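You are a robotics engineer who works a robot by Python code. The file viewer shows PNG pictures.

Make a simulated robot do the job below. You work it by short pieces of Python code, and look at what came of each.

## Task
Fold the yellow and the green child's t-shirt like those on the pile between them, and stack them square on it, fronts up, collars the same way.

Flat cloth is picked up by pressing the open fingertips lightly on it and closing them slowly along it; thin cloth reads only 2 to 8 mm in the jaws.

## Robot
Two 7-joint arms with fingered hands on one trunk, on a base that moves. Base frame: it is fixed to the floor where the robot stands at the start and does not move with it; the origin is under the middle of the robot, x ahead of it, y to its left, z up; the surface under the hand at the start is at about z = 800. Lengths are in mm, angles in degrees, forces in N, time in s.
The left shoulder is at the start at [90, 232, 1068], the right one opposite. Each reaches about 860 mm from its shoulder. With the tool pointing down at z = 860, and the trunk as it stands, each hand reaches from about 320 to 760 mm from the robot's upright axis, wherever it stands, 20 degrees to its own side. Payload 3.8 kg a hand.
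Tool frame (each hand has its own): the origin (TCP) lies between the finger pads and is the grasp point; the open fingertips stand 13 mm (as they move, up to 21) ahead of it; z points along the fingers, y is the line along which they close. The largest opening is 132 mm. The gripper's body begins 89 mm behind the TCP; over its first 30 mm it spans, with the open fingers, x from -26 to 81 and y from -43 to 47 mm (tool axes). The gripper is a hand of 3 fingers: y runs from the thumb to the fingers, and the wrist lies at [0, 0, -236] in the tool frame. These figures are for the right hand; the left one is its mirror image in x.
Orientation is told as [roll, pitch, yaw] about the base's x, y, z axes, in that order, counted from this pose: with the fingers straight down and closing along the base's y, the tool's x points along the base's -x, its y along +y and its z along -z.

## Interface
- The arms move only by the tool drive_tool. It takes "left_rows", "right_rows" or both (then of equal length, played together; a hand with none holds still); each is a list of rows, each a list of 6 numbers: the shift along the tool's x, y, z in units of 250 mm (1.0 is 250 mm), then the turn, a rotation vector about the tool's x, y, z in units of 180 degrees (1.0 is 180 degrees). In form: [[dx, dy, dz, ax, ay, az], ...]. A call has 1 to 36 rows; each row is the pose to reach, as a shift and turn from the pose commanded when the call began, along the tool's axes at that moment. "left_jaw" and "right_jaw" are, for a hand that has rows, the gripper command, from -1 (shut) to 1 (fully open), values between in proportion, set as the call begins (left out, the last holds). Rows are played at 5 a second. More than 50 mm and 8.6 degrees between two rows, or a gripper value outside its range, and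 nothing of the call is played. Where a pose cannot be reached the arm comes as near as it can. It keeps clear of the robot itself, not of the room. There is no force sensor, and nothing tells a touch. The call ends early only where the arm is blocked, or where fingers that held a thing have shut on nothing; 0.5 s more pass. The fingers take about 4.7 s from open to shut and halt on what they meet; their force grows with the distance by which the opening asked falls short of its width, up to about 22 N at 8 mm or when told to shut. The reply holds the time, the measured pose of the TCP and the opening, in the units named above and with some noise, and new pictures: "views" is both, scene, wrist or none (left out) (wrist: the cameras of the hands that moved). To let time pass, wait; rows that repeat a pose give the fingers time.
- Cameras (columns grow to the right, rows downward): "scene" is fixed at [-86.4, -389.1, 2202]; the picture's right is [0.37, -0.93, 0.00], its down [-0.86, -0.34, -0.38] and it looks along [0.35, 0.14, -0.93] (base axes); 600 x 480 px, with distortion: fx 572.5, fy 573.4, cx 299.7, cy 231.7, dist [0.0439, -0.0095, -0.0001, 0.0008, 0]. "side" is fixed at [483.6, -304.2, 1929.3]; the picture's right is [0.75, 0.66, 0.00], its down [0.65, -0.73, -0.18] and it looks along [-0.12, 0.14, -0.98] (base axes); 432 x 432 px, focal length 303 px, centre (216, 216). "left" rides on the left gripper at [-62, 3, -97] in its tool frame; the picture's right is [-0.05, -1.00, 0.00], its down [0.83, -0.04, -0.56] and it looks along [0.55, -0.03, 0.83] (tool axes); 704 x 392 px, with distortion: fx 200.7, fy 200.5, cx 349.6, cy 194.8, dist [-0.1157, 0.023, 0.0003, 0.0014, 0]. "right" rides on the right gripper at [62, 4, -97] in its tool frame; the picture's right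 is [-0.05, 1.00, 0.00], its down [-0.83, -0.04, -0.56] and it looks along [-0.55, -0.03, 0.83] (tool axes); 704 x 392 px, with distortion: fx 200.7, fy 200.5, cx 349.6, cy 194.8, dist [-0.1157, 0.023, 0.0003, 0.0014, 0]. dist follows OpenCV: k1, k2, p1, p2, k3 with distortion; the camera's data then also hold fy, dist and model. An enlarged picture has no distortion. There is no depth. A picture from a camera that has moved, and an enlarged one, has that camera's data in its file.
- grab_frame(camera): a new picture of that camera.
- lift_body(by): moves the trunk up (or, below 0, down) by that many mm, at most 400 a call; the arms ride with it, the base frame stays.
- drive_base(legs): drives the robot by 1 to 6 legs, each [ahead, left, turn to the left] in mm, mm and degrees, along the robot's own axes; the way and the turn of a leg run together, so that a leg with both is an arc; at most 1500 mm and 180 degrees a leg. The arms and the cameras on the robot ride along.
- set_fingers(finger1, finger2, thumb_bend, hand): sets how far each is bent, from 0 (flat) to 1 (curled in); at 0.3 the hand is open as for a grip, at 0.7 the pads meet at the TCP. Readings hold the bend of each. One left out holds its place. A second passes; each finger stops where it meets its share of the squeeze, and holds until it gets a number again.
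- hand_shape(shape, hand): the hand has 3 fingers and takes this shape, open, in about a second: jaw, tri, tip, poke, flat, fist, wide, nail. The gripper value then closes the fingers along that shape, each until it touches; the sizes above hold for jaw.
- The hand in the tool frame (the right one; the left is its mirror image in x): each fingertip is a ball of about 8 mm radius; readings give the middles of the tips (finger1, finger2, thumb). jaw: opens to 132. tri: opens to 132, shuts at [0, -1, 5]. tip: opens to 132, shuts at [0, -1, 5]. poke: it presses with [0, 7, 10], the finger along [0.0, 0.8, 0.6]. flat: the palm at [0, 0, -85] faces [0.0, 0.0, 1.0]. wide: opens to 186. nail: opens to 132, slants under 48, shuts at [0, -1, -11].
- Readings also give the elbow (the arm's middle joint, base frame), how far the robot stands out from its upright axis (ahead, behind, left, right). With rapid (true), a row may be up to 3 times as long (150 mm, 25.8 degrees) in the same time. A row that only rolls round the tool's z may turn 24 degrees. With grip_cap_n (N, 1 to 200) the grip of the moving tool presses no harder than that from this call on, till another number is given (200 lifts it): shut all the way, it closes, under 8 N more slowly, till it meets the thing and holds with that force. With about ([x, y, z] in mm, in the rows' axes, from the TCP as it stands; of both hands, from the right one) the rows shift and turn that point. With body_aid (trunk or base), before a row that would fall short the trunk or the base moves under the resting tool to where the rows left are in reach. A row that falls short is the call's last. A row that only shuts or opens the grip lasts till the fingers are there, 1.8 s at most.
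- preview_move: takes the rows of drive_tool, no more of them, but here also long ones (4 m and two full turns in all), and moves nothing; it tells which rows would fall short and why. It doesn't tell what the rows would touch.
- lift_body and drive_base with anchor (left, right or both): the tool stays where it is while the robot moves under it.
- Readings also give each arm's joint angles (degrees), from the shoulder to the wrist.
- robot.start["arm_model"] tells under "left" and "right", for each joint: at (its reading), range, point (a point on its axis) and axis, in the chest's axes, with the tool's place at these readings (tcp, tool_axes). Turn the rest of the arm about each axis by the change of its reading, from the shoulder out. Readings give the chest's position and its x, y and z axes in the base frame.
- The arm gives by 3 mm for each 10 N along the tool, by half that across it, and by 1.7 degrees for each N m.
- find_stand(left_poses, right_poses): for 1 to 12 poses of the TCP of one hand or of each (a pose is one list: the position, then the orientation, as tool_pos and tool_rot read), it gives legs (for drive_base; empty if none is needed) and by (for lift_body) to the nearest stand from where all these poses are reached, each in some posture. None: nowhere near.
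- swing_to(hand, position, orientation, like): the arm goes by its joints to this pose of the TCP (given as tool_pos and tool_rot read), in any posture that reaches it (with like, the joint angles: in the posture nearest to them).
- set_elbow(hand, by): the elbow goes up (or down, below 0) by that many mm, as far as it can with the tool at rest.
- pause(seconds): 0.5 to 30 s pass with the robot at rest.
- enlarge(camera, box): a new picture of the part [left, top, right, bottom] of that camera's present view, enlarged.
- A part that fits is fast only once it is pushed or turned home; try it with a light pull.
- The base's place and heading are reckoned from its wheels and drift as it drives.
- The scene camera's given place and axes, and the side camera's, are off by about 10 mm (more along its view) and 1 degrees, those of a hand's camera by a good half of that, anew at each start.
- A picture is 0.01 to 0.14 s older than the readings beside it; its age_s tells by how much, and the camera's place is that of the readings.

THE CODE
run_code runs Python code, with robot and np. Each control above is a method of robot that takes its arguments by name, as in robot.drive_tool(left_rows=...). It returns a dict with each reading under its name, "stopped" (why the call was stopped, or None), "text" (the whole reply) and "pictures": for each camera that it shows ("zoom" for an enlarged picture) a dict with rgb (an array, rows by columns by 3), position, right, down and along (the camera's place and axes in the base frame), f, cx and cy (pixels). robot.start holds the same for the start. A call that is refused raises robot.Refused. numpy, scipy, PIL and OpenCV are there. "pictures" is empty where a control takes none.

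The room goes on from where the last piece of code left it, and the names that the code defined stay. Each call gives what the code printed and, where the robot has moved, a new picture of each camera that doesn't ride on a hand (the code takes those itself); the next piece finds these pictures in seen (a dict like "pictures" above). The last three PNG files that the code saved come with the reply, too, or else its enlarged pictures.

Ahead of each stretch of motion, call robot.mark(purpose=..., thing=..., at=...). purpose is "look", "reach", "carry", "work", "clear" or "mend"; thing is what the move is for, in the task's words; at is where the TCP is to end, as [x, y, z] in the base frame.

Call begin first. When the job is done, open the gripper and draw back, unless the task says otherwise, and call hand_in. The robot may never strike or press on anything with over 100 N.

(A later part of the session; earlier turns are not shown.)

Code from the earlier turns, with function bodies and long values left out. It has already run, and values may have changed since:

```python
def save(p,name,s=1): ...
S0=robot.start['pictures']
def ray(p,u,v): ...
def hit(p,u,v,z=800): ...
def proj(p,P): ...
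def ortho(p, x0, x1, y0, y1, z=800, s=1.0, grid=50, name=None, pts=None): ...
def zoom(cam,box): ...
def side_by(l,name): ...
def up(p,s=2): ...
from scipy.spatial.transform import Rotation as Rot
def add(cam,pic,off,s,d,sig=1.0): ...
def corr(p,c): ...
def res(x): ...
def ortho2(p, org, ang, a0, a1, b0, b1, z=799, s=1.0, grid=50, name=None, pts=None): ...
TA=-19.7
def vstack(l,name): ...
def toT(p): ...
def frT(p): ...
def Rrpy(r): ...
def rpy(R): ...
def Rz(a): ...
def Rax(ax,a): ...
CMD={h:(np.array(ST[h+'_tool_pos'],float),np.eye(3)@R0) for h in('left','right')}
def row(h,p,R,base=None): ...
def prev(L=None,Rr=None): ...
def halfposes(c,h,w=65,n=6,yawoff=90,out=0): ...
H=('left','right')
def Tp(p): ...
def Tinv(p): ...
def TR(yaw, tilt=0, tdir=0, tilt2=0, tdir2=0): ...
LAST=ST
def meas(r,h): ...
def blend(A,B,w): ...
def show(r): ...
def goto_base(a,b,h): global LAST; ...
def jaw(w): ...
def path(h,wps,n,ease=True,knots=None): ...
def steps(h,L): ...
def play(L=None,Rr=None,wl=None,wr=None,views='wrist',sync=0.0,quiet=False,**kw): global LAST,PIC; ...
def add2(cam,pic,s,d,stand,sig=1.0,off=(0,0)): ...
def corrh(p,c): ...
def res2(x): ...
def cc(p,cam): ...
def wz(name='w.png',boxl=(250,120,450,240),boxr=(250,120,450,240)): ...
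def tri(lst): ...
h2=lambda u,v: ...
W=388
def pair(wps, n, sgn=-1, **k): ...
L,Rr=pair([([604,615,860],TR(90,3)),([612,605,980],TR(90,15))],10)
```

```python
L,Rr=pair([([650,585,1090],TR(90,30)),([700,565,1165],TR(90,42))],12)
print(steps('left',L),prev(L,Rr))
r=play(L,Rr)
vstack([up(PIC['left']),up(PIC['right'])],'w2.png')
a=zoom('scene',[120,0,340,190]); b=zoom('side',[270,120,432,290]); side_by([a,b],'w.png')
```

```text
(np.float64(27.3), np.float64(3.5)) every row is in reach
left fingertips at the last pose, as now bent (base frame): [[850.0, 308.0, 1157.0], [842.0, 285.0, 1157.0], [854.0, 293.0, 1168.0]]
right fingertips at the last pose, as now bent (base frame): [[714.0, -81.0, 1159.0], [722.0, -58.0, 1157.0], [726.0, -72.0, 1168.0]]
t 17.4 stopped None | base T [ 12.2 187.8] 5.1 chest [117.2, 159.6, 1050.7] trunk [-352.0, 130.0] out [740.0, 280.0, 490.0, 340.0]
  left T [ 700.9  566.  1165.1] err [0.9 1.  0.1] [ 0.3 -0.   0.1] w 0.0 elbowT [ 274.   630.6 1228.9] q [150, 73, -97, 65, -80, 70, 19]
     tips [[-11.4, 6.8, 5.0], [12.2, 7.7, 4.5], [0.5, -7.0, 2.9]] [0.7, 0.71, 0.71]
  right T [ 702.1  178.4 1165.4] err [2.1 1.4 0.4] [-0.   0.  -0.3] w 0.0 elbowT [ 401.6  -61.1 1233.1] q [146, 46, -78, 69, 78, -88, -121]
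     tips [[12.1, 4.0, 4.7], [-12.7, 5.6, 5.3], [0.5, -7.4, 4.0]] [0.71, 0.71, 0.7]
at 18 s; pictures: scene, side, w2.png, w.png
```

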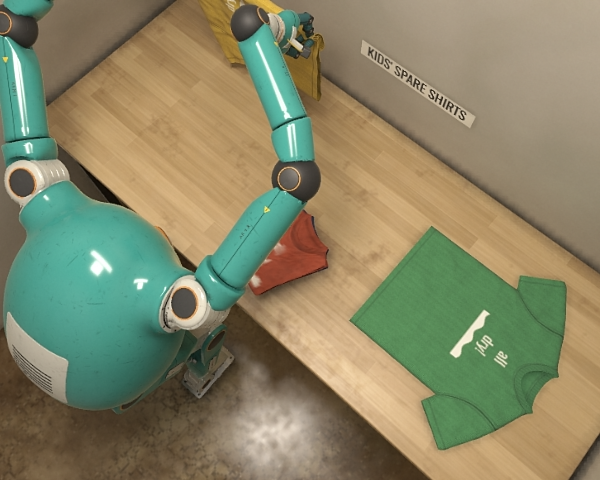

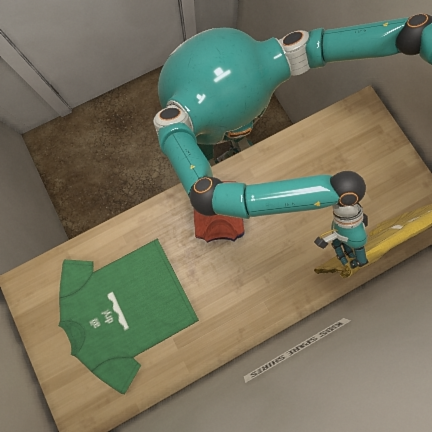

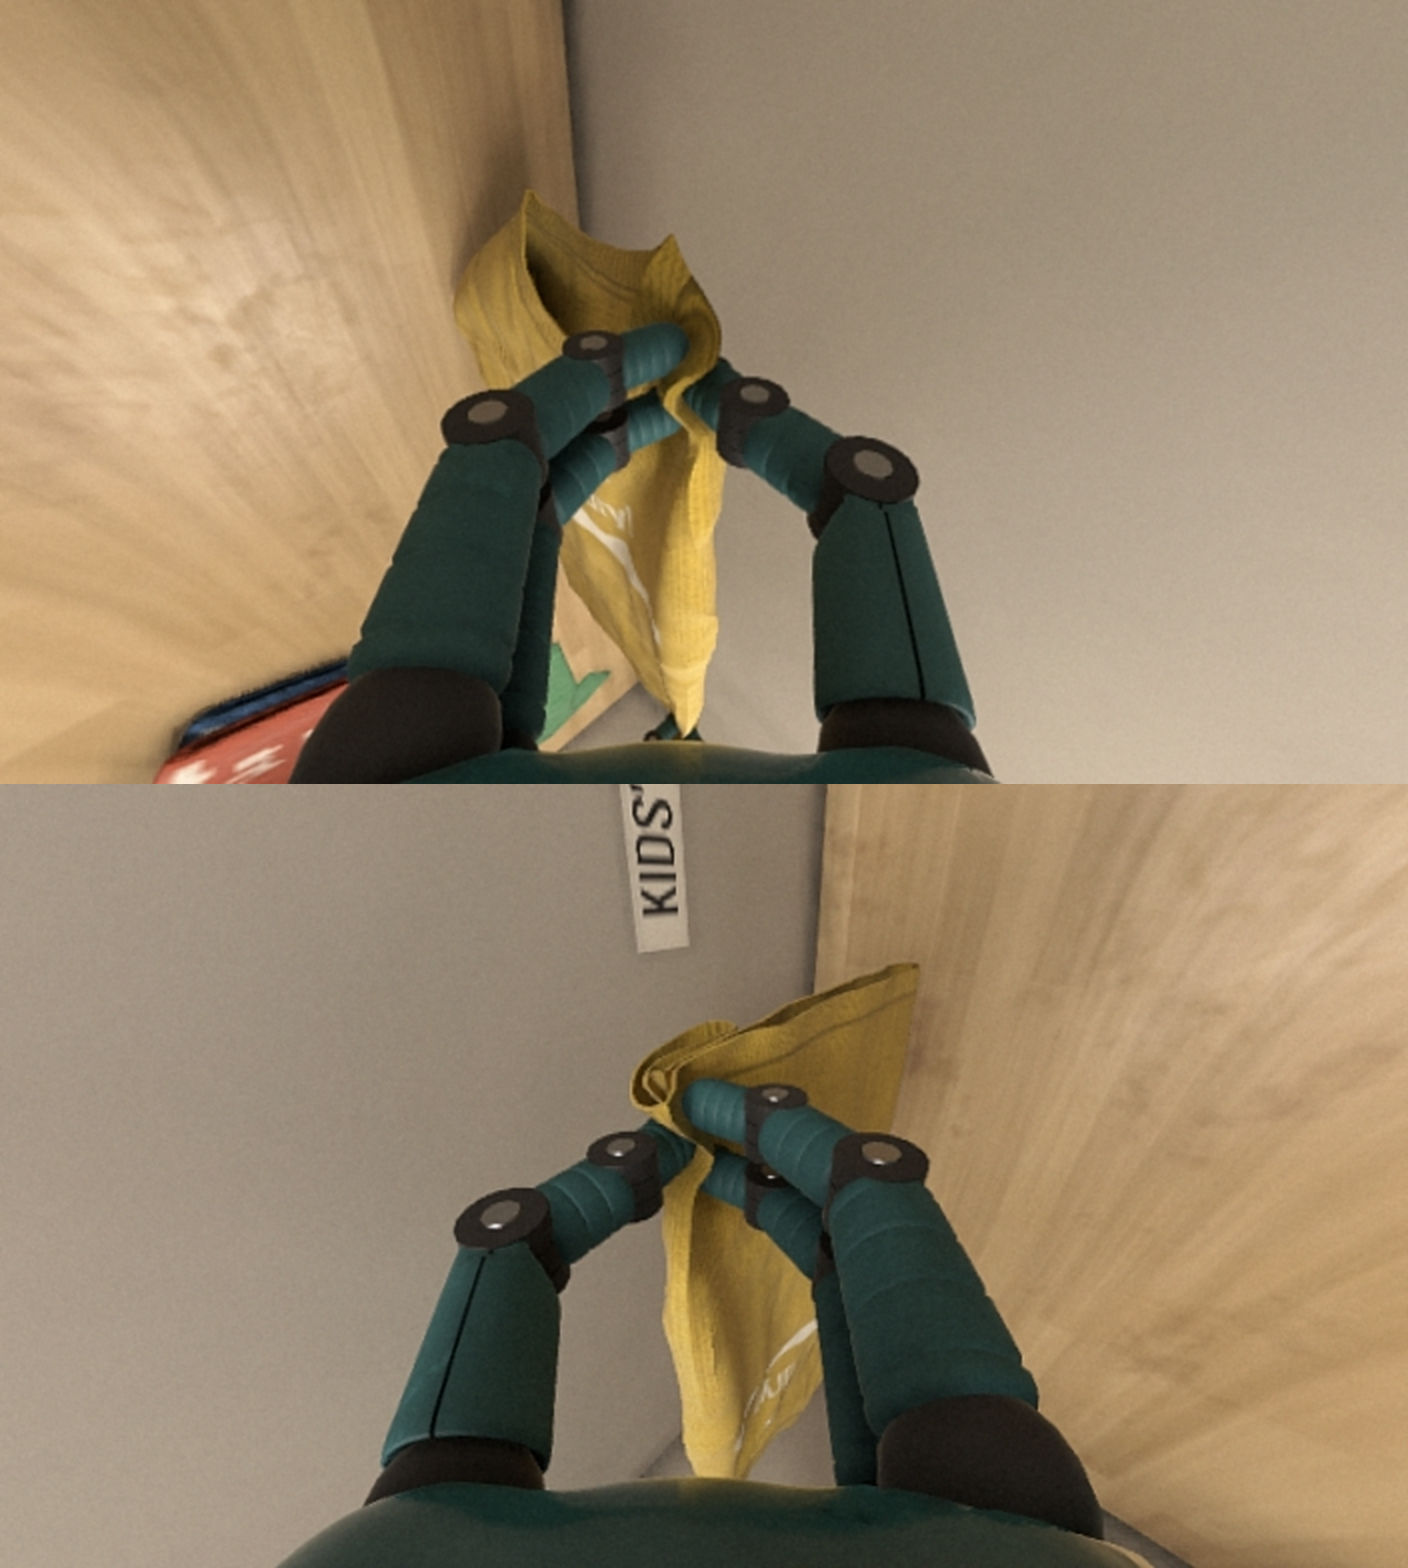

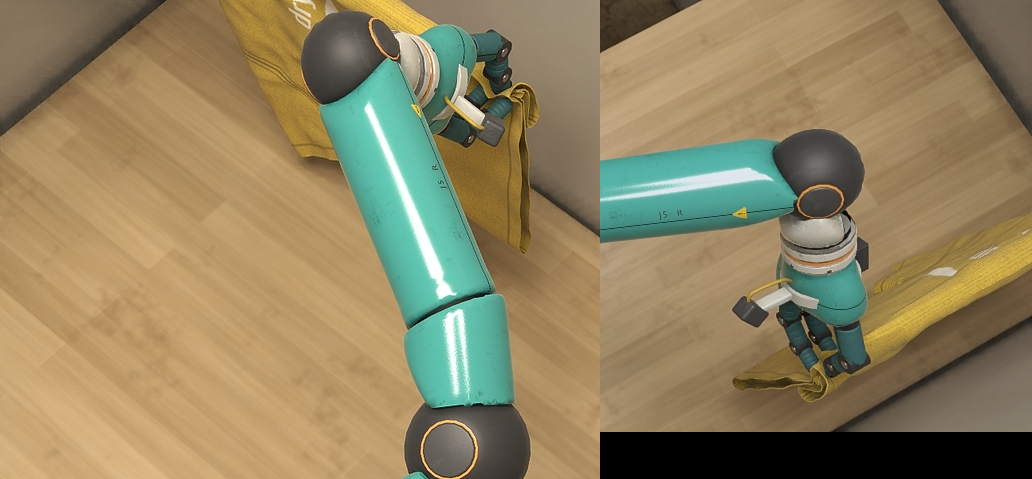

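```python
print(Tinv(tri([(cc(a,'scene'),527,252),(cc(b,'side'),135,382)])[0]), tri([(cc(a,'scene'),302,156),(cc(b,'side'),275,290)]))
robot.mark(purpose='work',thing='yellow t-shirt',at=Tp([345,565,818]).tolist())
L,Rr=pair([([660,565,1125],TR(90,38)),([510,565,985],TR(90,24))],13)
print(steps('left',L),prev(L,Rr))
r=play(L,Rr)
vstack([up(PIC['left']),up(PIC['right'])],'w2.png')
a=zoom('scene',[100,0,320,190]); b=zoom('side',[260,110,432,290]); side_by([a,b],'w.png')
```

```text
[713.8 153.6 939. ] (array([820.1, 194. , 823.7]), [[17.9, 9.4], [11.0, -12.0]])
(np.float64(32.1), np.float64(2.2)) every row is in reach
left fingertips at the last pose, as now bent (base frame): [[668.0, 372.0, 978.0], [660.0, 349.0, 978.0], [675.0, 356.0, 986.0]]
right fingertips at the last pose, as now bent (base frame): [[532.0, -16.0, 980.0], [540.0, 7.0, 978.0], [546.0, -8.0, 986.0]]
t 20.8 stopped None | base T [ 12.2 187.8] 5.1 chest [117.0, 159.5, 1051.3] trunk [-352.0, 130.0] out [570.0, 280.0, 590.0, 390.0]
  left T [510.  564.4 985.5] err [ 0.  -0.6  0.5] [0.1 0.3 0.4] w 0.0 elbowT [ 162.  721. 1175.] q [148, 100, -104, 115, -83, 74, 39]
     tips [[-11.4, 6.8, 5.0], [12.2, 7.7, 4.5], [0.5, -7.0, 2.9]] [0.7, 0.71, 0.71]
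  right T [510.5 177.7 986.2] err [0.5 0.7 1.2] [-0.1  0.5 -0.2] w 0.0 elbowT [ 411.6 -119.1 1191.1] q [137, 55, -78, 114, 91, -92, -86]
     tips [[12.1, 4.0, 4.7], [-12.7, 5.6, 5.3], [0.5, -7.4, 4.0]] [0.71, 0.71, 0.7]
at 21 s; pictures: scene, side, w2.png, w.png
```

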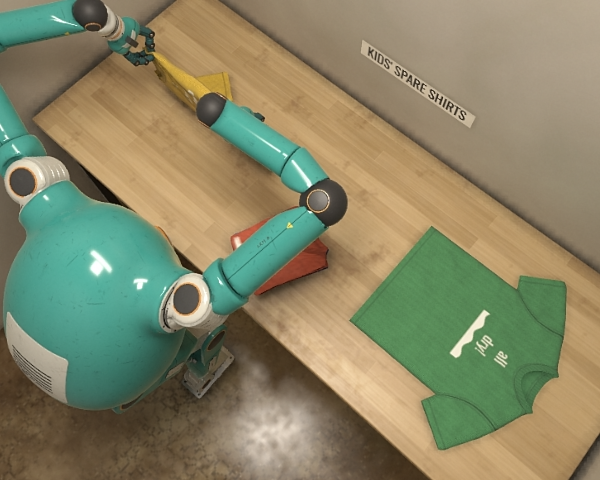

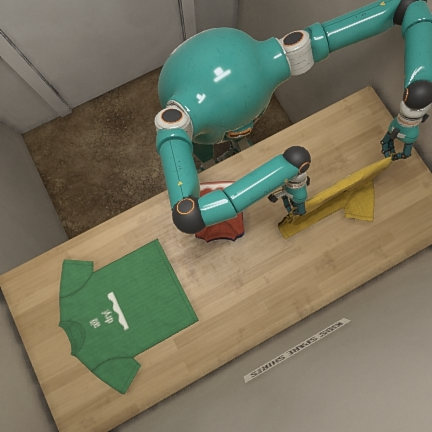

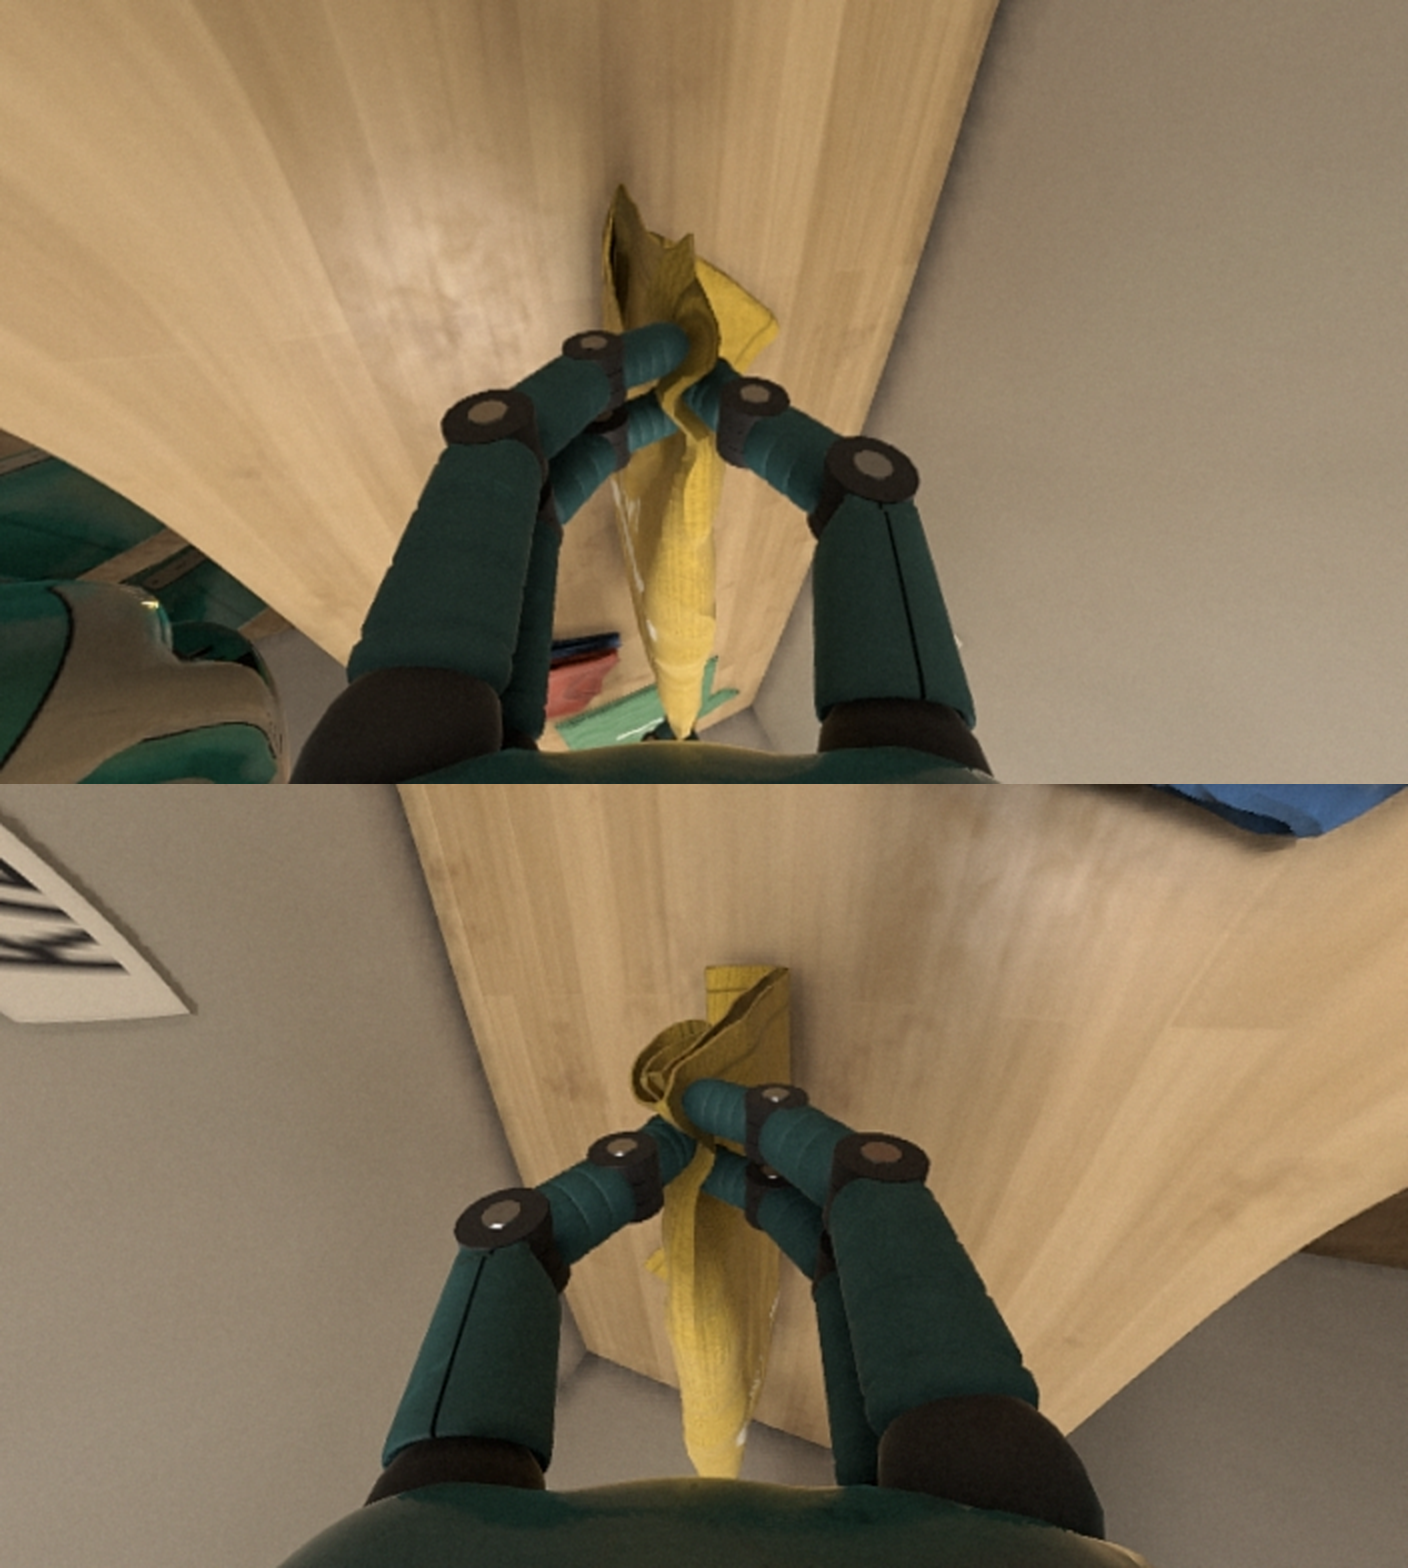

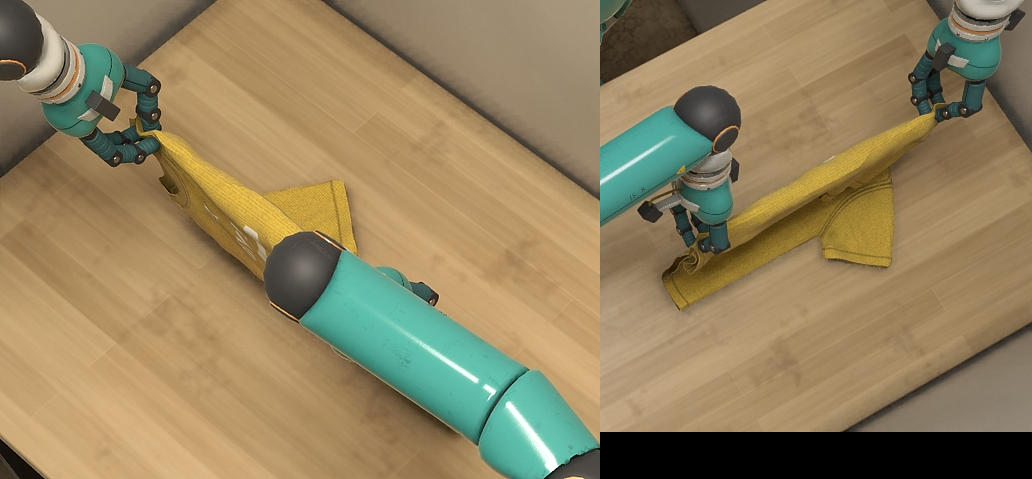

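```python
AM=robot.start['arm_model']
def fk(h,q,r=None):
    r=r or LAST; m=AM[h]
    Rc=np.array(r['chest axes'],float).T; pc=np.array(r['chest position'],float)
    R=Rc.copy(); t=pc.copy(); pts=[]; axs=[]
    for i in range(7):
        p=np.array(m['point'][i]); a=np.array(m['axis'][i]); a=a/np.linalg.norm(a)
        pts.append(R@p+t); axs.append(R@a)
        Ri=Rot.from_rotvec(a*np.radians(q[i]-m['at'][i])).as_matrix()
        t=t+R@(p-Ri@p); R=R@Ri
    return R@np.array(m['tcp'])+t, R@np.array(m['tool_axes']).T, np.array(pts), np.array(axs)
def simik(h,poses,q=None,r=None):
    r=r or LAST
    q=np.array(q if q is not None else r[h+'_joint angles'],float); out=[]
    for P,Rt in poses:
        for it in range(25):
            p,R,pts,axs=fk(h,q,r)
            e=np.r_[(P-p)/300,Rot.from_matrix(Rt@R.T).as_rotvec()]
            if np.linalg.norm(e)<1e-4: break
            J=np.vstack([np.cross(axs,p-pts).T/300,axs.T])
            dq=J.T@np.linalg.solve(J@J.T+1e-4*np.eye(6),e); s=min(1,0.1/np.abs(dq).max())
            q=q+np.degrees(dq*s)
        out.append((q.copy(),fk(h,q,r)[2],np.linalg.norm(e)))
    return out
p,R,pts,axs=fk('left',LAST['left_joint angles']); print(Tinv(p),[Tinv(x) for x in pts])
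# check on the last move
o=simik('left',L,q=[150,73,-97,65,-80,70,19]); print(o[-1][0],Tinv(o[-1][1][3]))
L2,R2=pair([([440,558,915],TR(90,14)),([345,555,820],TR(90,3))],10)
for q,pts,e in simik('left',L2): print(q,Tinv(pts[3]))
for nm,p,uv in [('wall',cc(S0['scene'],'scene'),(0,330)),('wall',cc(S0['scene'],'scene'),(60,283)),('wall',cc(S0['side'],'side'),(291,124)),('wall',cc(S0['side'],'side'),(258,70))]: print(toT(hit(p,*uv,0)))
```

```text
[510.2 564.9 985.1] [array([  60.3,  365.4, 1041.6]), array([  81.9,  425.5, 1067.9]), array([  97.4,  516. , 1098. ]), array([ 162. ,  720.5, 1174.4]), array([ 254. ,  685.7, 1190.5]), array([ 415.5,  564.1, 1201.7]), array([ 437.5,  564.3, 1151.3])]
[ 147.9  100.5 -103.7  114.9  -83.2   74.1   38.6] [ 160.3  721.2 1173.7]
[ 147.5  101.1 -103.9  116.1  -83.1   74.3   39.1] [ 158.   722.5 1171.9]
[ 147.   101.9 -104.4  117.8  -83.    74.7   39.7] [ 154.6  724.2 1169.3]
[ 146.2  103.  -105.3  120.4  -82.9   75.    40.7] [ 149.5  726.7 1165.5]
[ 145.   104.4 -106.6  123.6  -82.9   75.3   41.8] [ 143.   729.7 1160.5]
[ 143.3  106.1 -108.2  127.4  -83.4   75.1   43.1] [ 135.2  732.9 1154.6]
[ 141.3  107.8 -110.1  131.1  -84.7   74.4   44.4] [ 126.9  735.9 1148.7]
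[ 139.3  109.1 -112.   133.9  -86.1   73.5   45.4] [ 120.5  737.9 1144.1]
[ 137.6  109.8 -113.5  135.8  -87.4   72.7   46. ] [ 116.4  739.2 1141. ]
[ 136.4  110.3 -114.6  136.9  -88.4   72.1   46.4] [ 114.1  739.9 1139.2]
[ 135.6  110.5 -115.4  137.6  -89.1   71.6   46.7] [ 112.7  740.3 1138. ]
[-400.4  814.4    0. ]
[-126.7  787.3    0. ]
[-66.2 798.3   0. ]
[-532.1  805.4    0. ]
at 21 s; pictures: none, as the robot has not moved
```

```python
def swivel(h,q,dz,r=None):
    q=np.array(q,float); P,Rt,pts,_=fk(h,q,r); z0=pts[3][2]
    for it in range(200):
        p,R,pts,axs=fk(h,q,r)
        if abs(pts[3][2]-z0-dz)<1.5: break
        J=np.vstack([np.cross(axs,p-pts).T/300,axs.T]); n=np.linalg.svd(J)[2][-1]
        g=(np.cross(axs[:3],pts[3]-pts[:3]).T@n[:3])[2]
        q=q+np.degrees(n*np.sign(g*(z0+dz-pts[3][2]))*0.008)
        q=simik(h,[(P,Rt)],q,r)[0][0]
    return q
for dz in (60,90):
    q1=swivel('left',LAST['left_joint angles'],dz); print(dz,q1,Tinv(fk('left',q1)[2][3]))
    for q,pts,e in simik('left',L2,q1)[1::2]: print('  ',q,Tinv(pts[3]))
```

```text
60 [ 187.1   92.2 -152.   113.1  -76.3   61.7   36.4] [ 149.1  696.5 1233.1]
   [ 187.9   94.2 -153.6  116.2  -77.6   62.9   37.5] [ 144.   702.8 1224.1]
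   [ 188.4   97.6 -156.8  121.8  -79.6   65.4   40.1] [ 137.2  712.4 1207.9]
   [ 188.4  103.2 -161.8  128.9  -84.3   68.4   43.6] [ 126.4  726.1 1178.6]
   [ 187.3  108.1 -165.8  133.3  -88.9   70.7   45.7] [ 116.8  735.4 1151.7]
   [ 186.2  110.3 -167.4  135.   -91.3   71.7   46.4] [ 111.9  738.9 1138.8]
90 [ 194.1   85.7 -163.8  112.6  -70.8   54.6   33.9] [ 145.7  677.3 1263.7]
   [ 195.4   87.2 -166.1  115.7  -72.1   55.2   35. ] [ 141.   682.9 1257.7]
   [ 196.5   89.3 -170.4  121.3  -74.1   56.4   37.6] [ 136.4  690.6 1248. ]
   [ 197.4   92.1 -177.3  128.3  -78.6   56.5   41.5] [ 131.6  700.8 1232.7]
   [ 196.1   93.7 -182.3  132.8  -83.    55.3   44.4] [ 131.4  706.7 1221.9]
   [ 194.4   94.2 -184.1  134.5  -85.3   54.5   45.8] [ 132.9  708.9 1216.8]
at 21 s; pictures: none, as the robot has not moved
```

```python
r=robot.drive_base(legs=[[-4.4,-49.8,0]],anchor='both'); LAST=r; show(r)
for h in H: CMD[h]=(meas(r,h)[0],CMD[h][1])
L,Rr=pair([([430,560,908],TR(90,14)),([365,558,845],TR(90,9)),([335,558,824],TR(90,8))],13)
o=simik('left',L); print(max(Tinv(x[1][3])[1] for x in o),o[-1][0]); pv=prev(L,Rr); print(pv)
if pv.startswith('every') and max(Tinv(x[1][3])[1] for x in o)<715:
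    r=play(L,Rr)
    vstack([up(PIC['left']),up(PIC['right'])],'w2.png')
    a=zoom('scene',[70,30,290,220]); b=zoom('side',[240,100,412,272]); side_by([a,b],'w.png')
```

```text
t 23.4 stopped None | base T [ 14.4 138.6] 5.1 chest [100.8, 112.8, 1051.5] trunk [-352.0, 129.0] out [570.0, 280.0, 600.0, 340.0]
  left T [510.3 565.2 985.3] err [0.3 0.2 0.3] [ 0.2 -0.1  0.4] w 0.0 elbowT [ 141.4  680.7 1162.2] q [146, 105, -103, 110, -82, 75, 30]
     tips [[-11.4, 6.8, 5.0], [12.2, 7.7, 4.5], [0.5, -7.0, 2.9]] [0.7, 0.71, 0.71]
  right T [511.4 178.  986. ] err [1.4 1.  1. ] [-0.1  0.4 -0.2] w 0.0 elbowT [ 422.7 -119.3 1191.1] q [138, 46, -78, 107, 90, -93, -84]
     tips [[12.1, 4.0, 4.7], [-12.7, 5.6, 5.3], [0.5, -7.4, 4.0]] [0.71, 0.71, 0.7]
694.2643674818606 [ 134.   123.5 -114.1  137.   -92.1   71.2   34.6]
every row is in reach
left fingertips at the last pose, as now bent (base frame): [[499.0, 425.0, 818.0], [491.0, 403.0, 818.0], [508.0, 409.0, 822.0]]
right fingertips at the last pose, as now bent (base frame): [[362.0, 38.0, 820.0], [369.0, 60.0, 818.0], [377.0, 45.0, 822.0]]
t 26.6 stopped None | base T [ 14.5 138.5] 5.1 chest [100.8, 112.7, 1051.3] trunk [-352.0, 129.0] out [480.0, 280.0, 620.0, 330.0]
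  left T [335.  557.7 823.6] err [ 0.  -0.3 -0.4] [ 0.2 -0.1  0.2] w 0.0 elbowT [  44.2  693.7 1119.9] q [133, 123, -113, 137, -92, 71, 35]
     tips [[-11.4, 6.8, 5.0], [12.2, 7.7, 4.5], [0.5, -7.0, 2.9]] [0.7, 0.71, 0.71]
  right T [333.8 169.8 825.1] err [-1.2 -0.2  1.1] [ 0.   0.6 -0.2] w 0.0 elbowT [ 446.9  -86.3 1108.7] q [124, 38, -83, 131, 88, -84, -54]
     tips [[12.1, 4.0, 4.7], [-12.7, 5.6, 5.3], [0.5, -7.4, 4.0]] [0.71, 0.71, 0.7]
at 27 s; pictures: scene, side, w2.png, w.png
```

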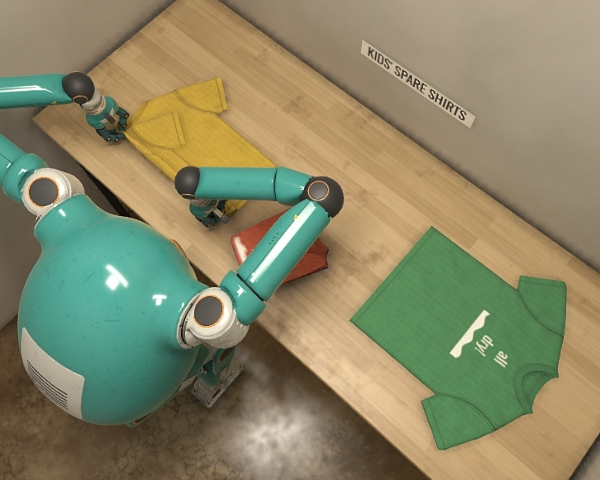

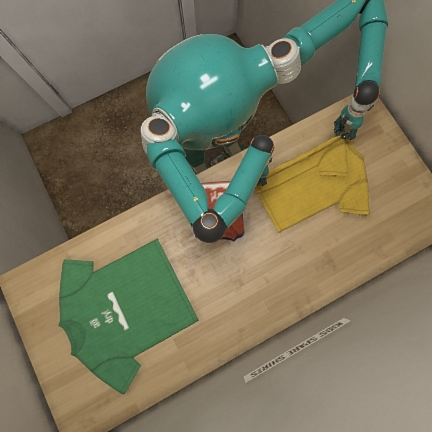

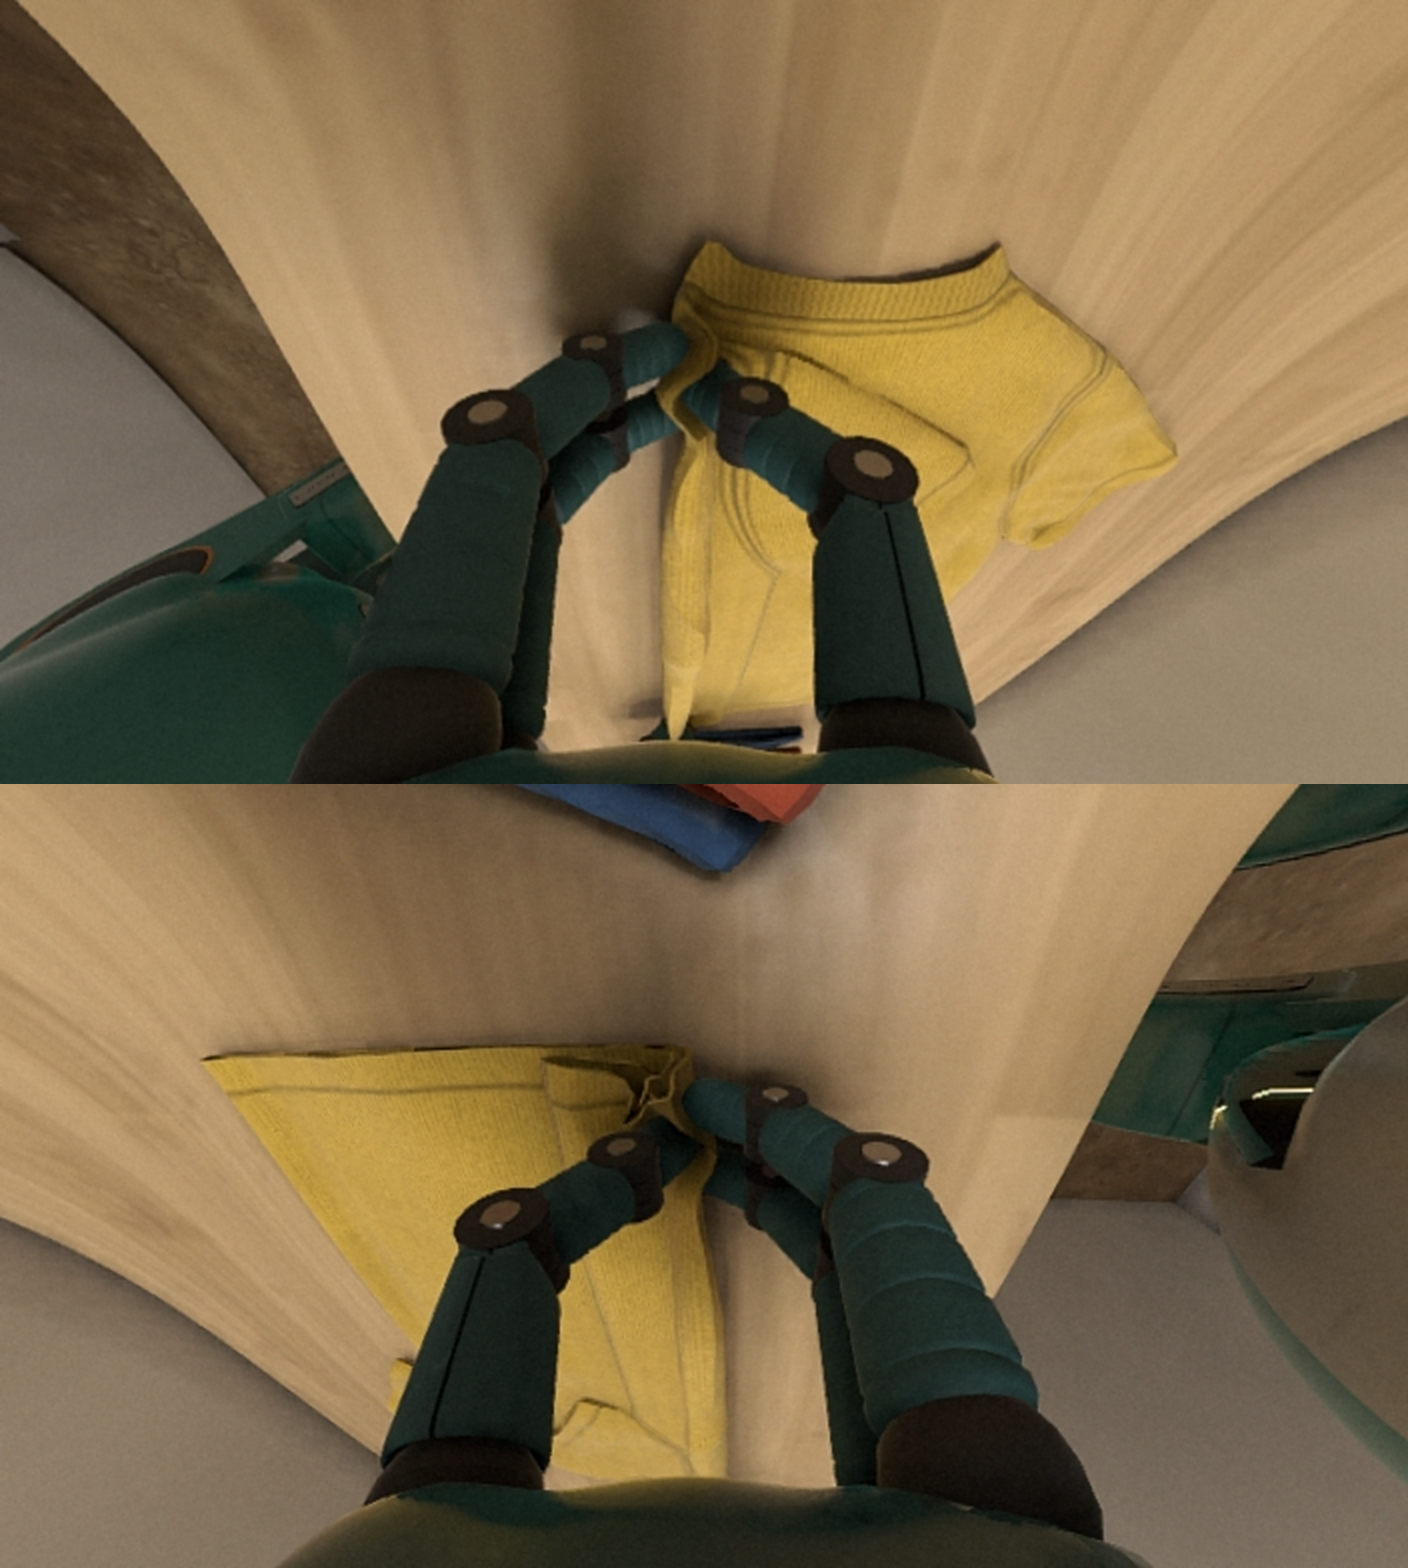

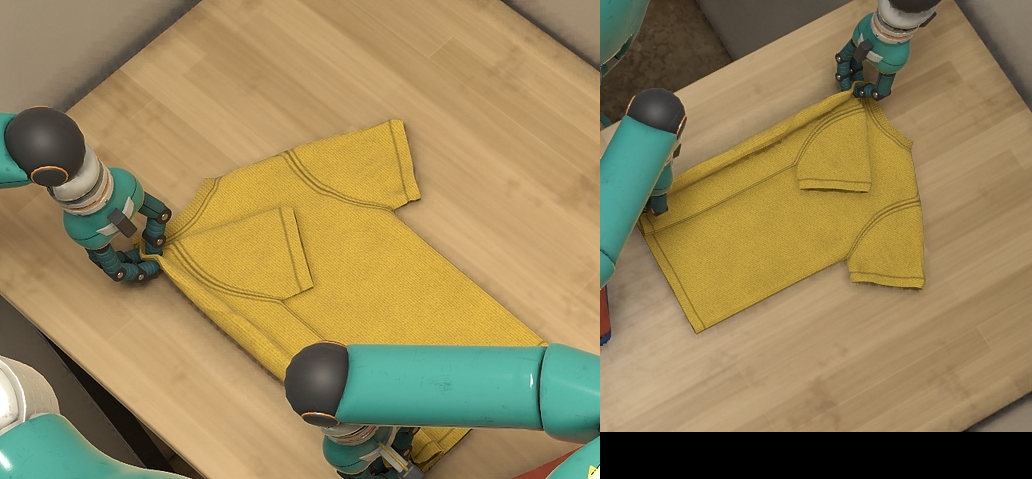

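```python
ZT=800.0
def tT(p): return np.array([*(Rz(-TA)@np.array(p,float))])
def top(cam,a0,a1,b0,b1,z=804,s=2.0,grid=20,pts=None):
    # enlarged, corrected top view from a fixed camera, in table axes
    p0=cc(S0[cam],cam); uv=proj(p0,[frT(np.array([a,b,z])) for a in(a0,a1) for b in(b0,b1)])
    Wd,Ht=S0[cam]['rgb'].shape[1],S0[cam]['rgb'].shape[0]
    box=[int(max(0,uv[:,0].min())),int(max(0,uv[:,1].min())),int(min(Wd,uv[:,0].max()+1)),int(min(Ht,uv[:,1].max()+1))]
    return ortho2(cc(zoom(cam,box),cam),(0,0),TA,a0,a1,b0,b1,z=z,s=s,grid=grid,pts=pts)
def tops(a0,a1,b0,b1,name='o.png',**k):
    return side_by([top('side',a0,a1,b0,b1,**k),top('scene',a0,a1,b0,b1,**k)],name)
tops(280,720,100,640)
```

```text
at 27 s; pictures: none, as the robot has not moved
```

View /workdir/runs/start0/o.png

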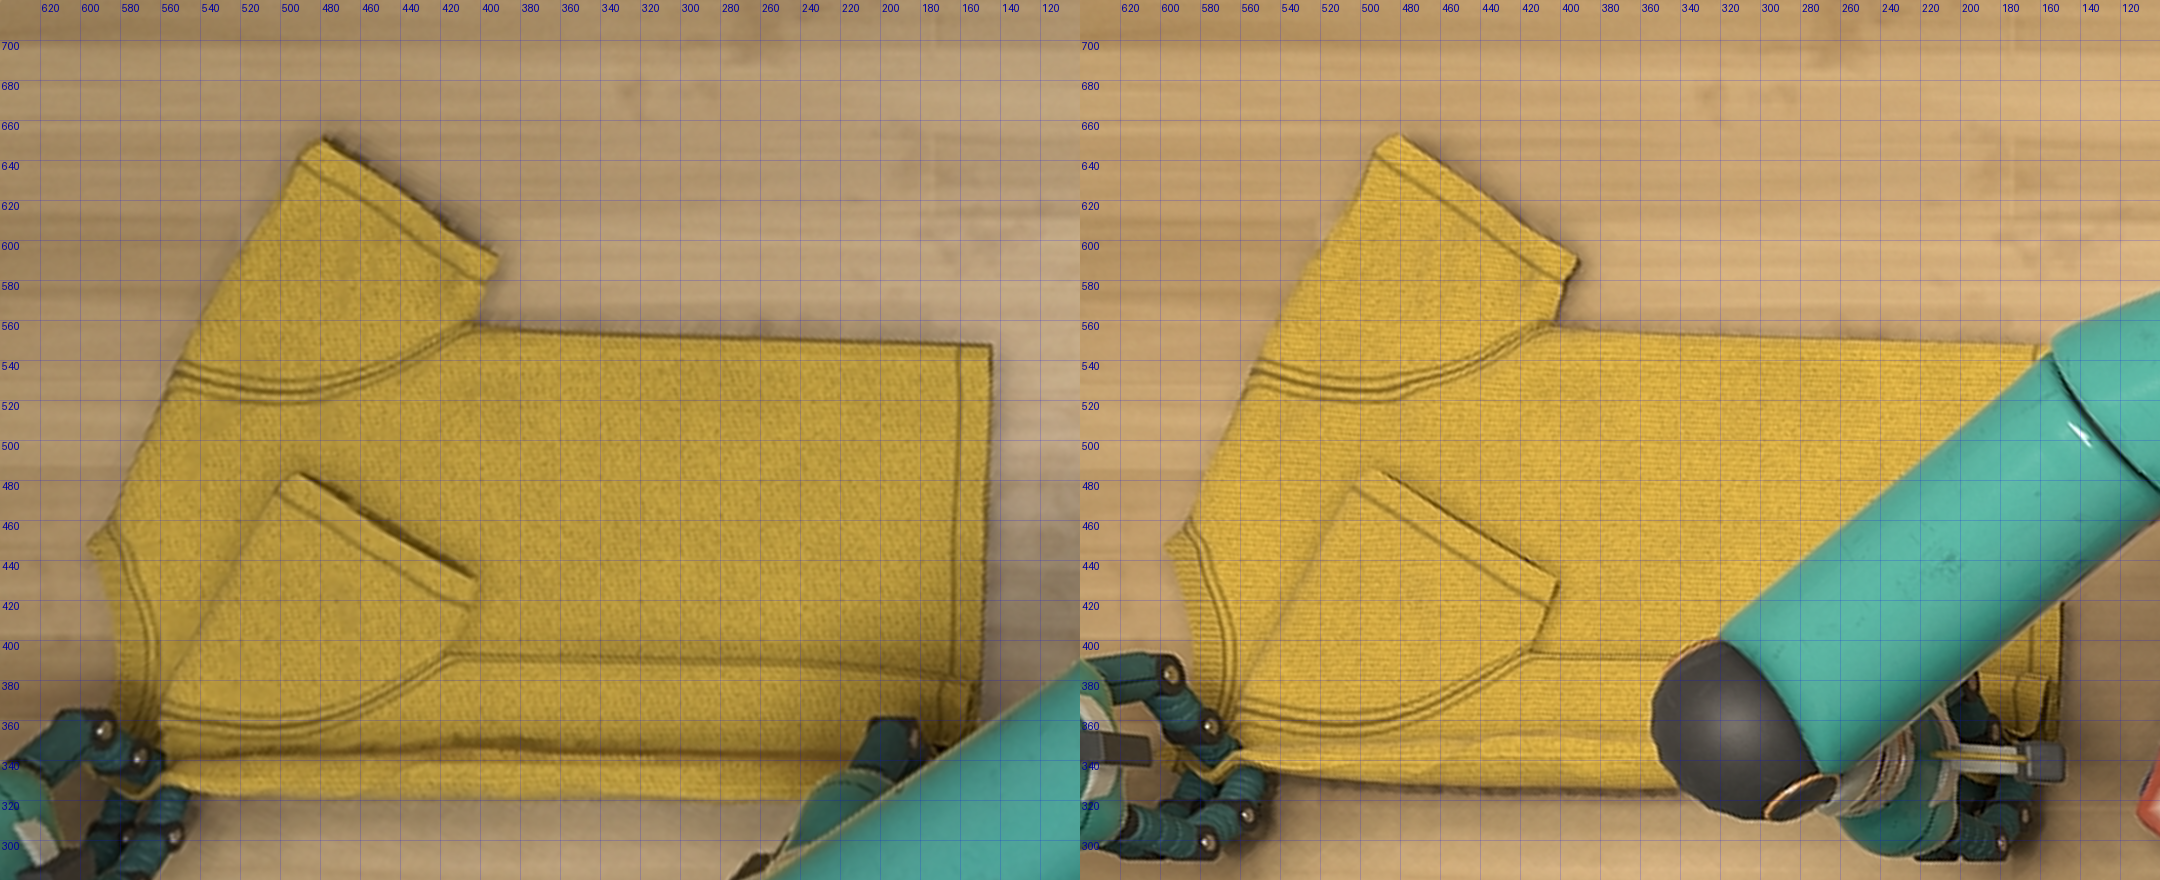

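```python
robot.mark(purpose='clear',thing='yellow t-shirt',at=Tp([315,558,870]).tolist())
L,Rr=pair([([315,558,826],TR(90,8))],6)
r=play(L,Rr,34,34,quiet=True)
robot.mark(purpose='reach',thing='yellow t-shirt',at=Tp([621,474,816]).tolist())
L=path('left',[(Tp([318,556,865]),TR(90,6)),(Tp([420,530,905]),TR(90,3)),(Tp([580,484,890]),TR(90)),(Tp([621,474,850]),TR(90))],16)
Rr=path('right',[(Tp([318,170,865]),TR(90,6)),(Tp([390,170,900]),TR(90,3)),(Tp([495,167,885]),TR(90)),(Tp([521,166,850]),TR(90))],16)
print(steps('left',L),steps('right',Rr)); pv=prev(L,Rr); print(pv)
print(max(Tinv(x[1][3])[1] for x in simik('left',L)))
r=play(L,Rr)
vstack([up(PIC['left']),up(PIC['right'])],'w2.png')
tops(280,720,100,640)
```

```text
(np.float64(39.9), np.float64(0.9)) (np.float64(29.8), np.float64(0.9))
every row is in reach
left fingertips at the last pose, as now bent (base frame): [[723.0, 257.0, 845.0], [715.0, 235.0, 844.0], [767.0, 229.0, 845.0]]
right fingertips at the last pose, as now bent (base frame): [[515.0, -22.0, 845.0], [523.0, 0.0, 845.0], [567.0, -28.0, 846.0]]
693.4737877966925
t 32.0 stopped None | base T [ 14.5 138.5] 5.1 chest [100.8, 112.8, 1051.3] trunk [-352.0, 129.0] out [700.0, 280.0, 470.0, 360.0]
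  left T [621.6 475.2 849. ] err [ 0.6  1.2 -1. ] [ 0.3 -0.1  0.2] w 35.3 elbowT [ 340.1  561.6 1137.8] q [127, 63, -105, 68, -68, 78, 23]
     tips [[-12.4, 25.0, 5.4], [12.0, 24.9, 5.9], [-0.1, -25.7, 3.4]] [0.6, 0.59, 0.59]
  right T [519.8 165.4 849.9] err [-1.2 -0.6 -0.1] [ 0.   0.3 -0.1] w 34.2 elbowT [ 447.3 -123.2 1095.9] q [120, 44, -79, 93, 97, -88, -99]
     tips [[12.2, 25.1, 5.9], [-12.1, 25.0, 4.9], [-0.4, -26.2, 4.3]] [0.6, 0.6, 0.6]
at 32 s; pictures: scene, side, w2.png
```

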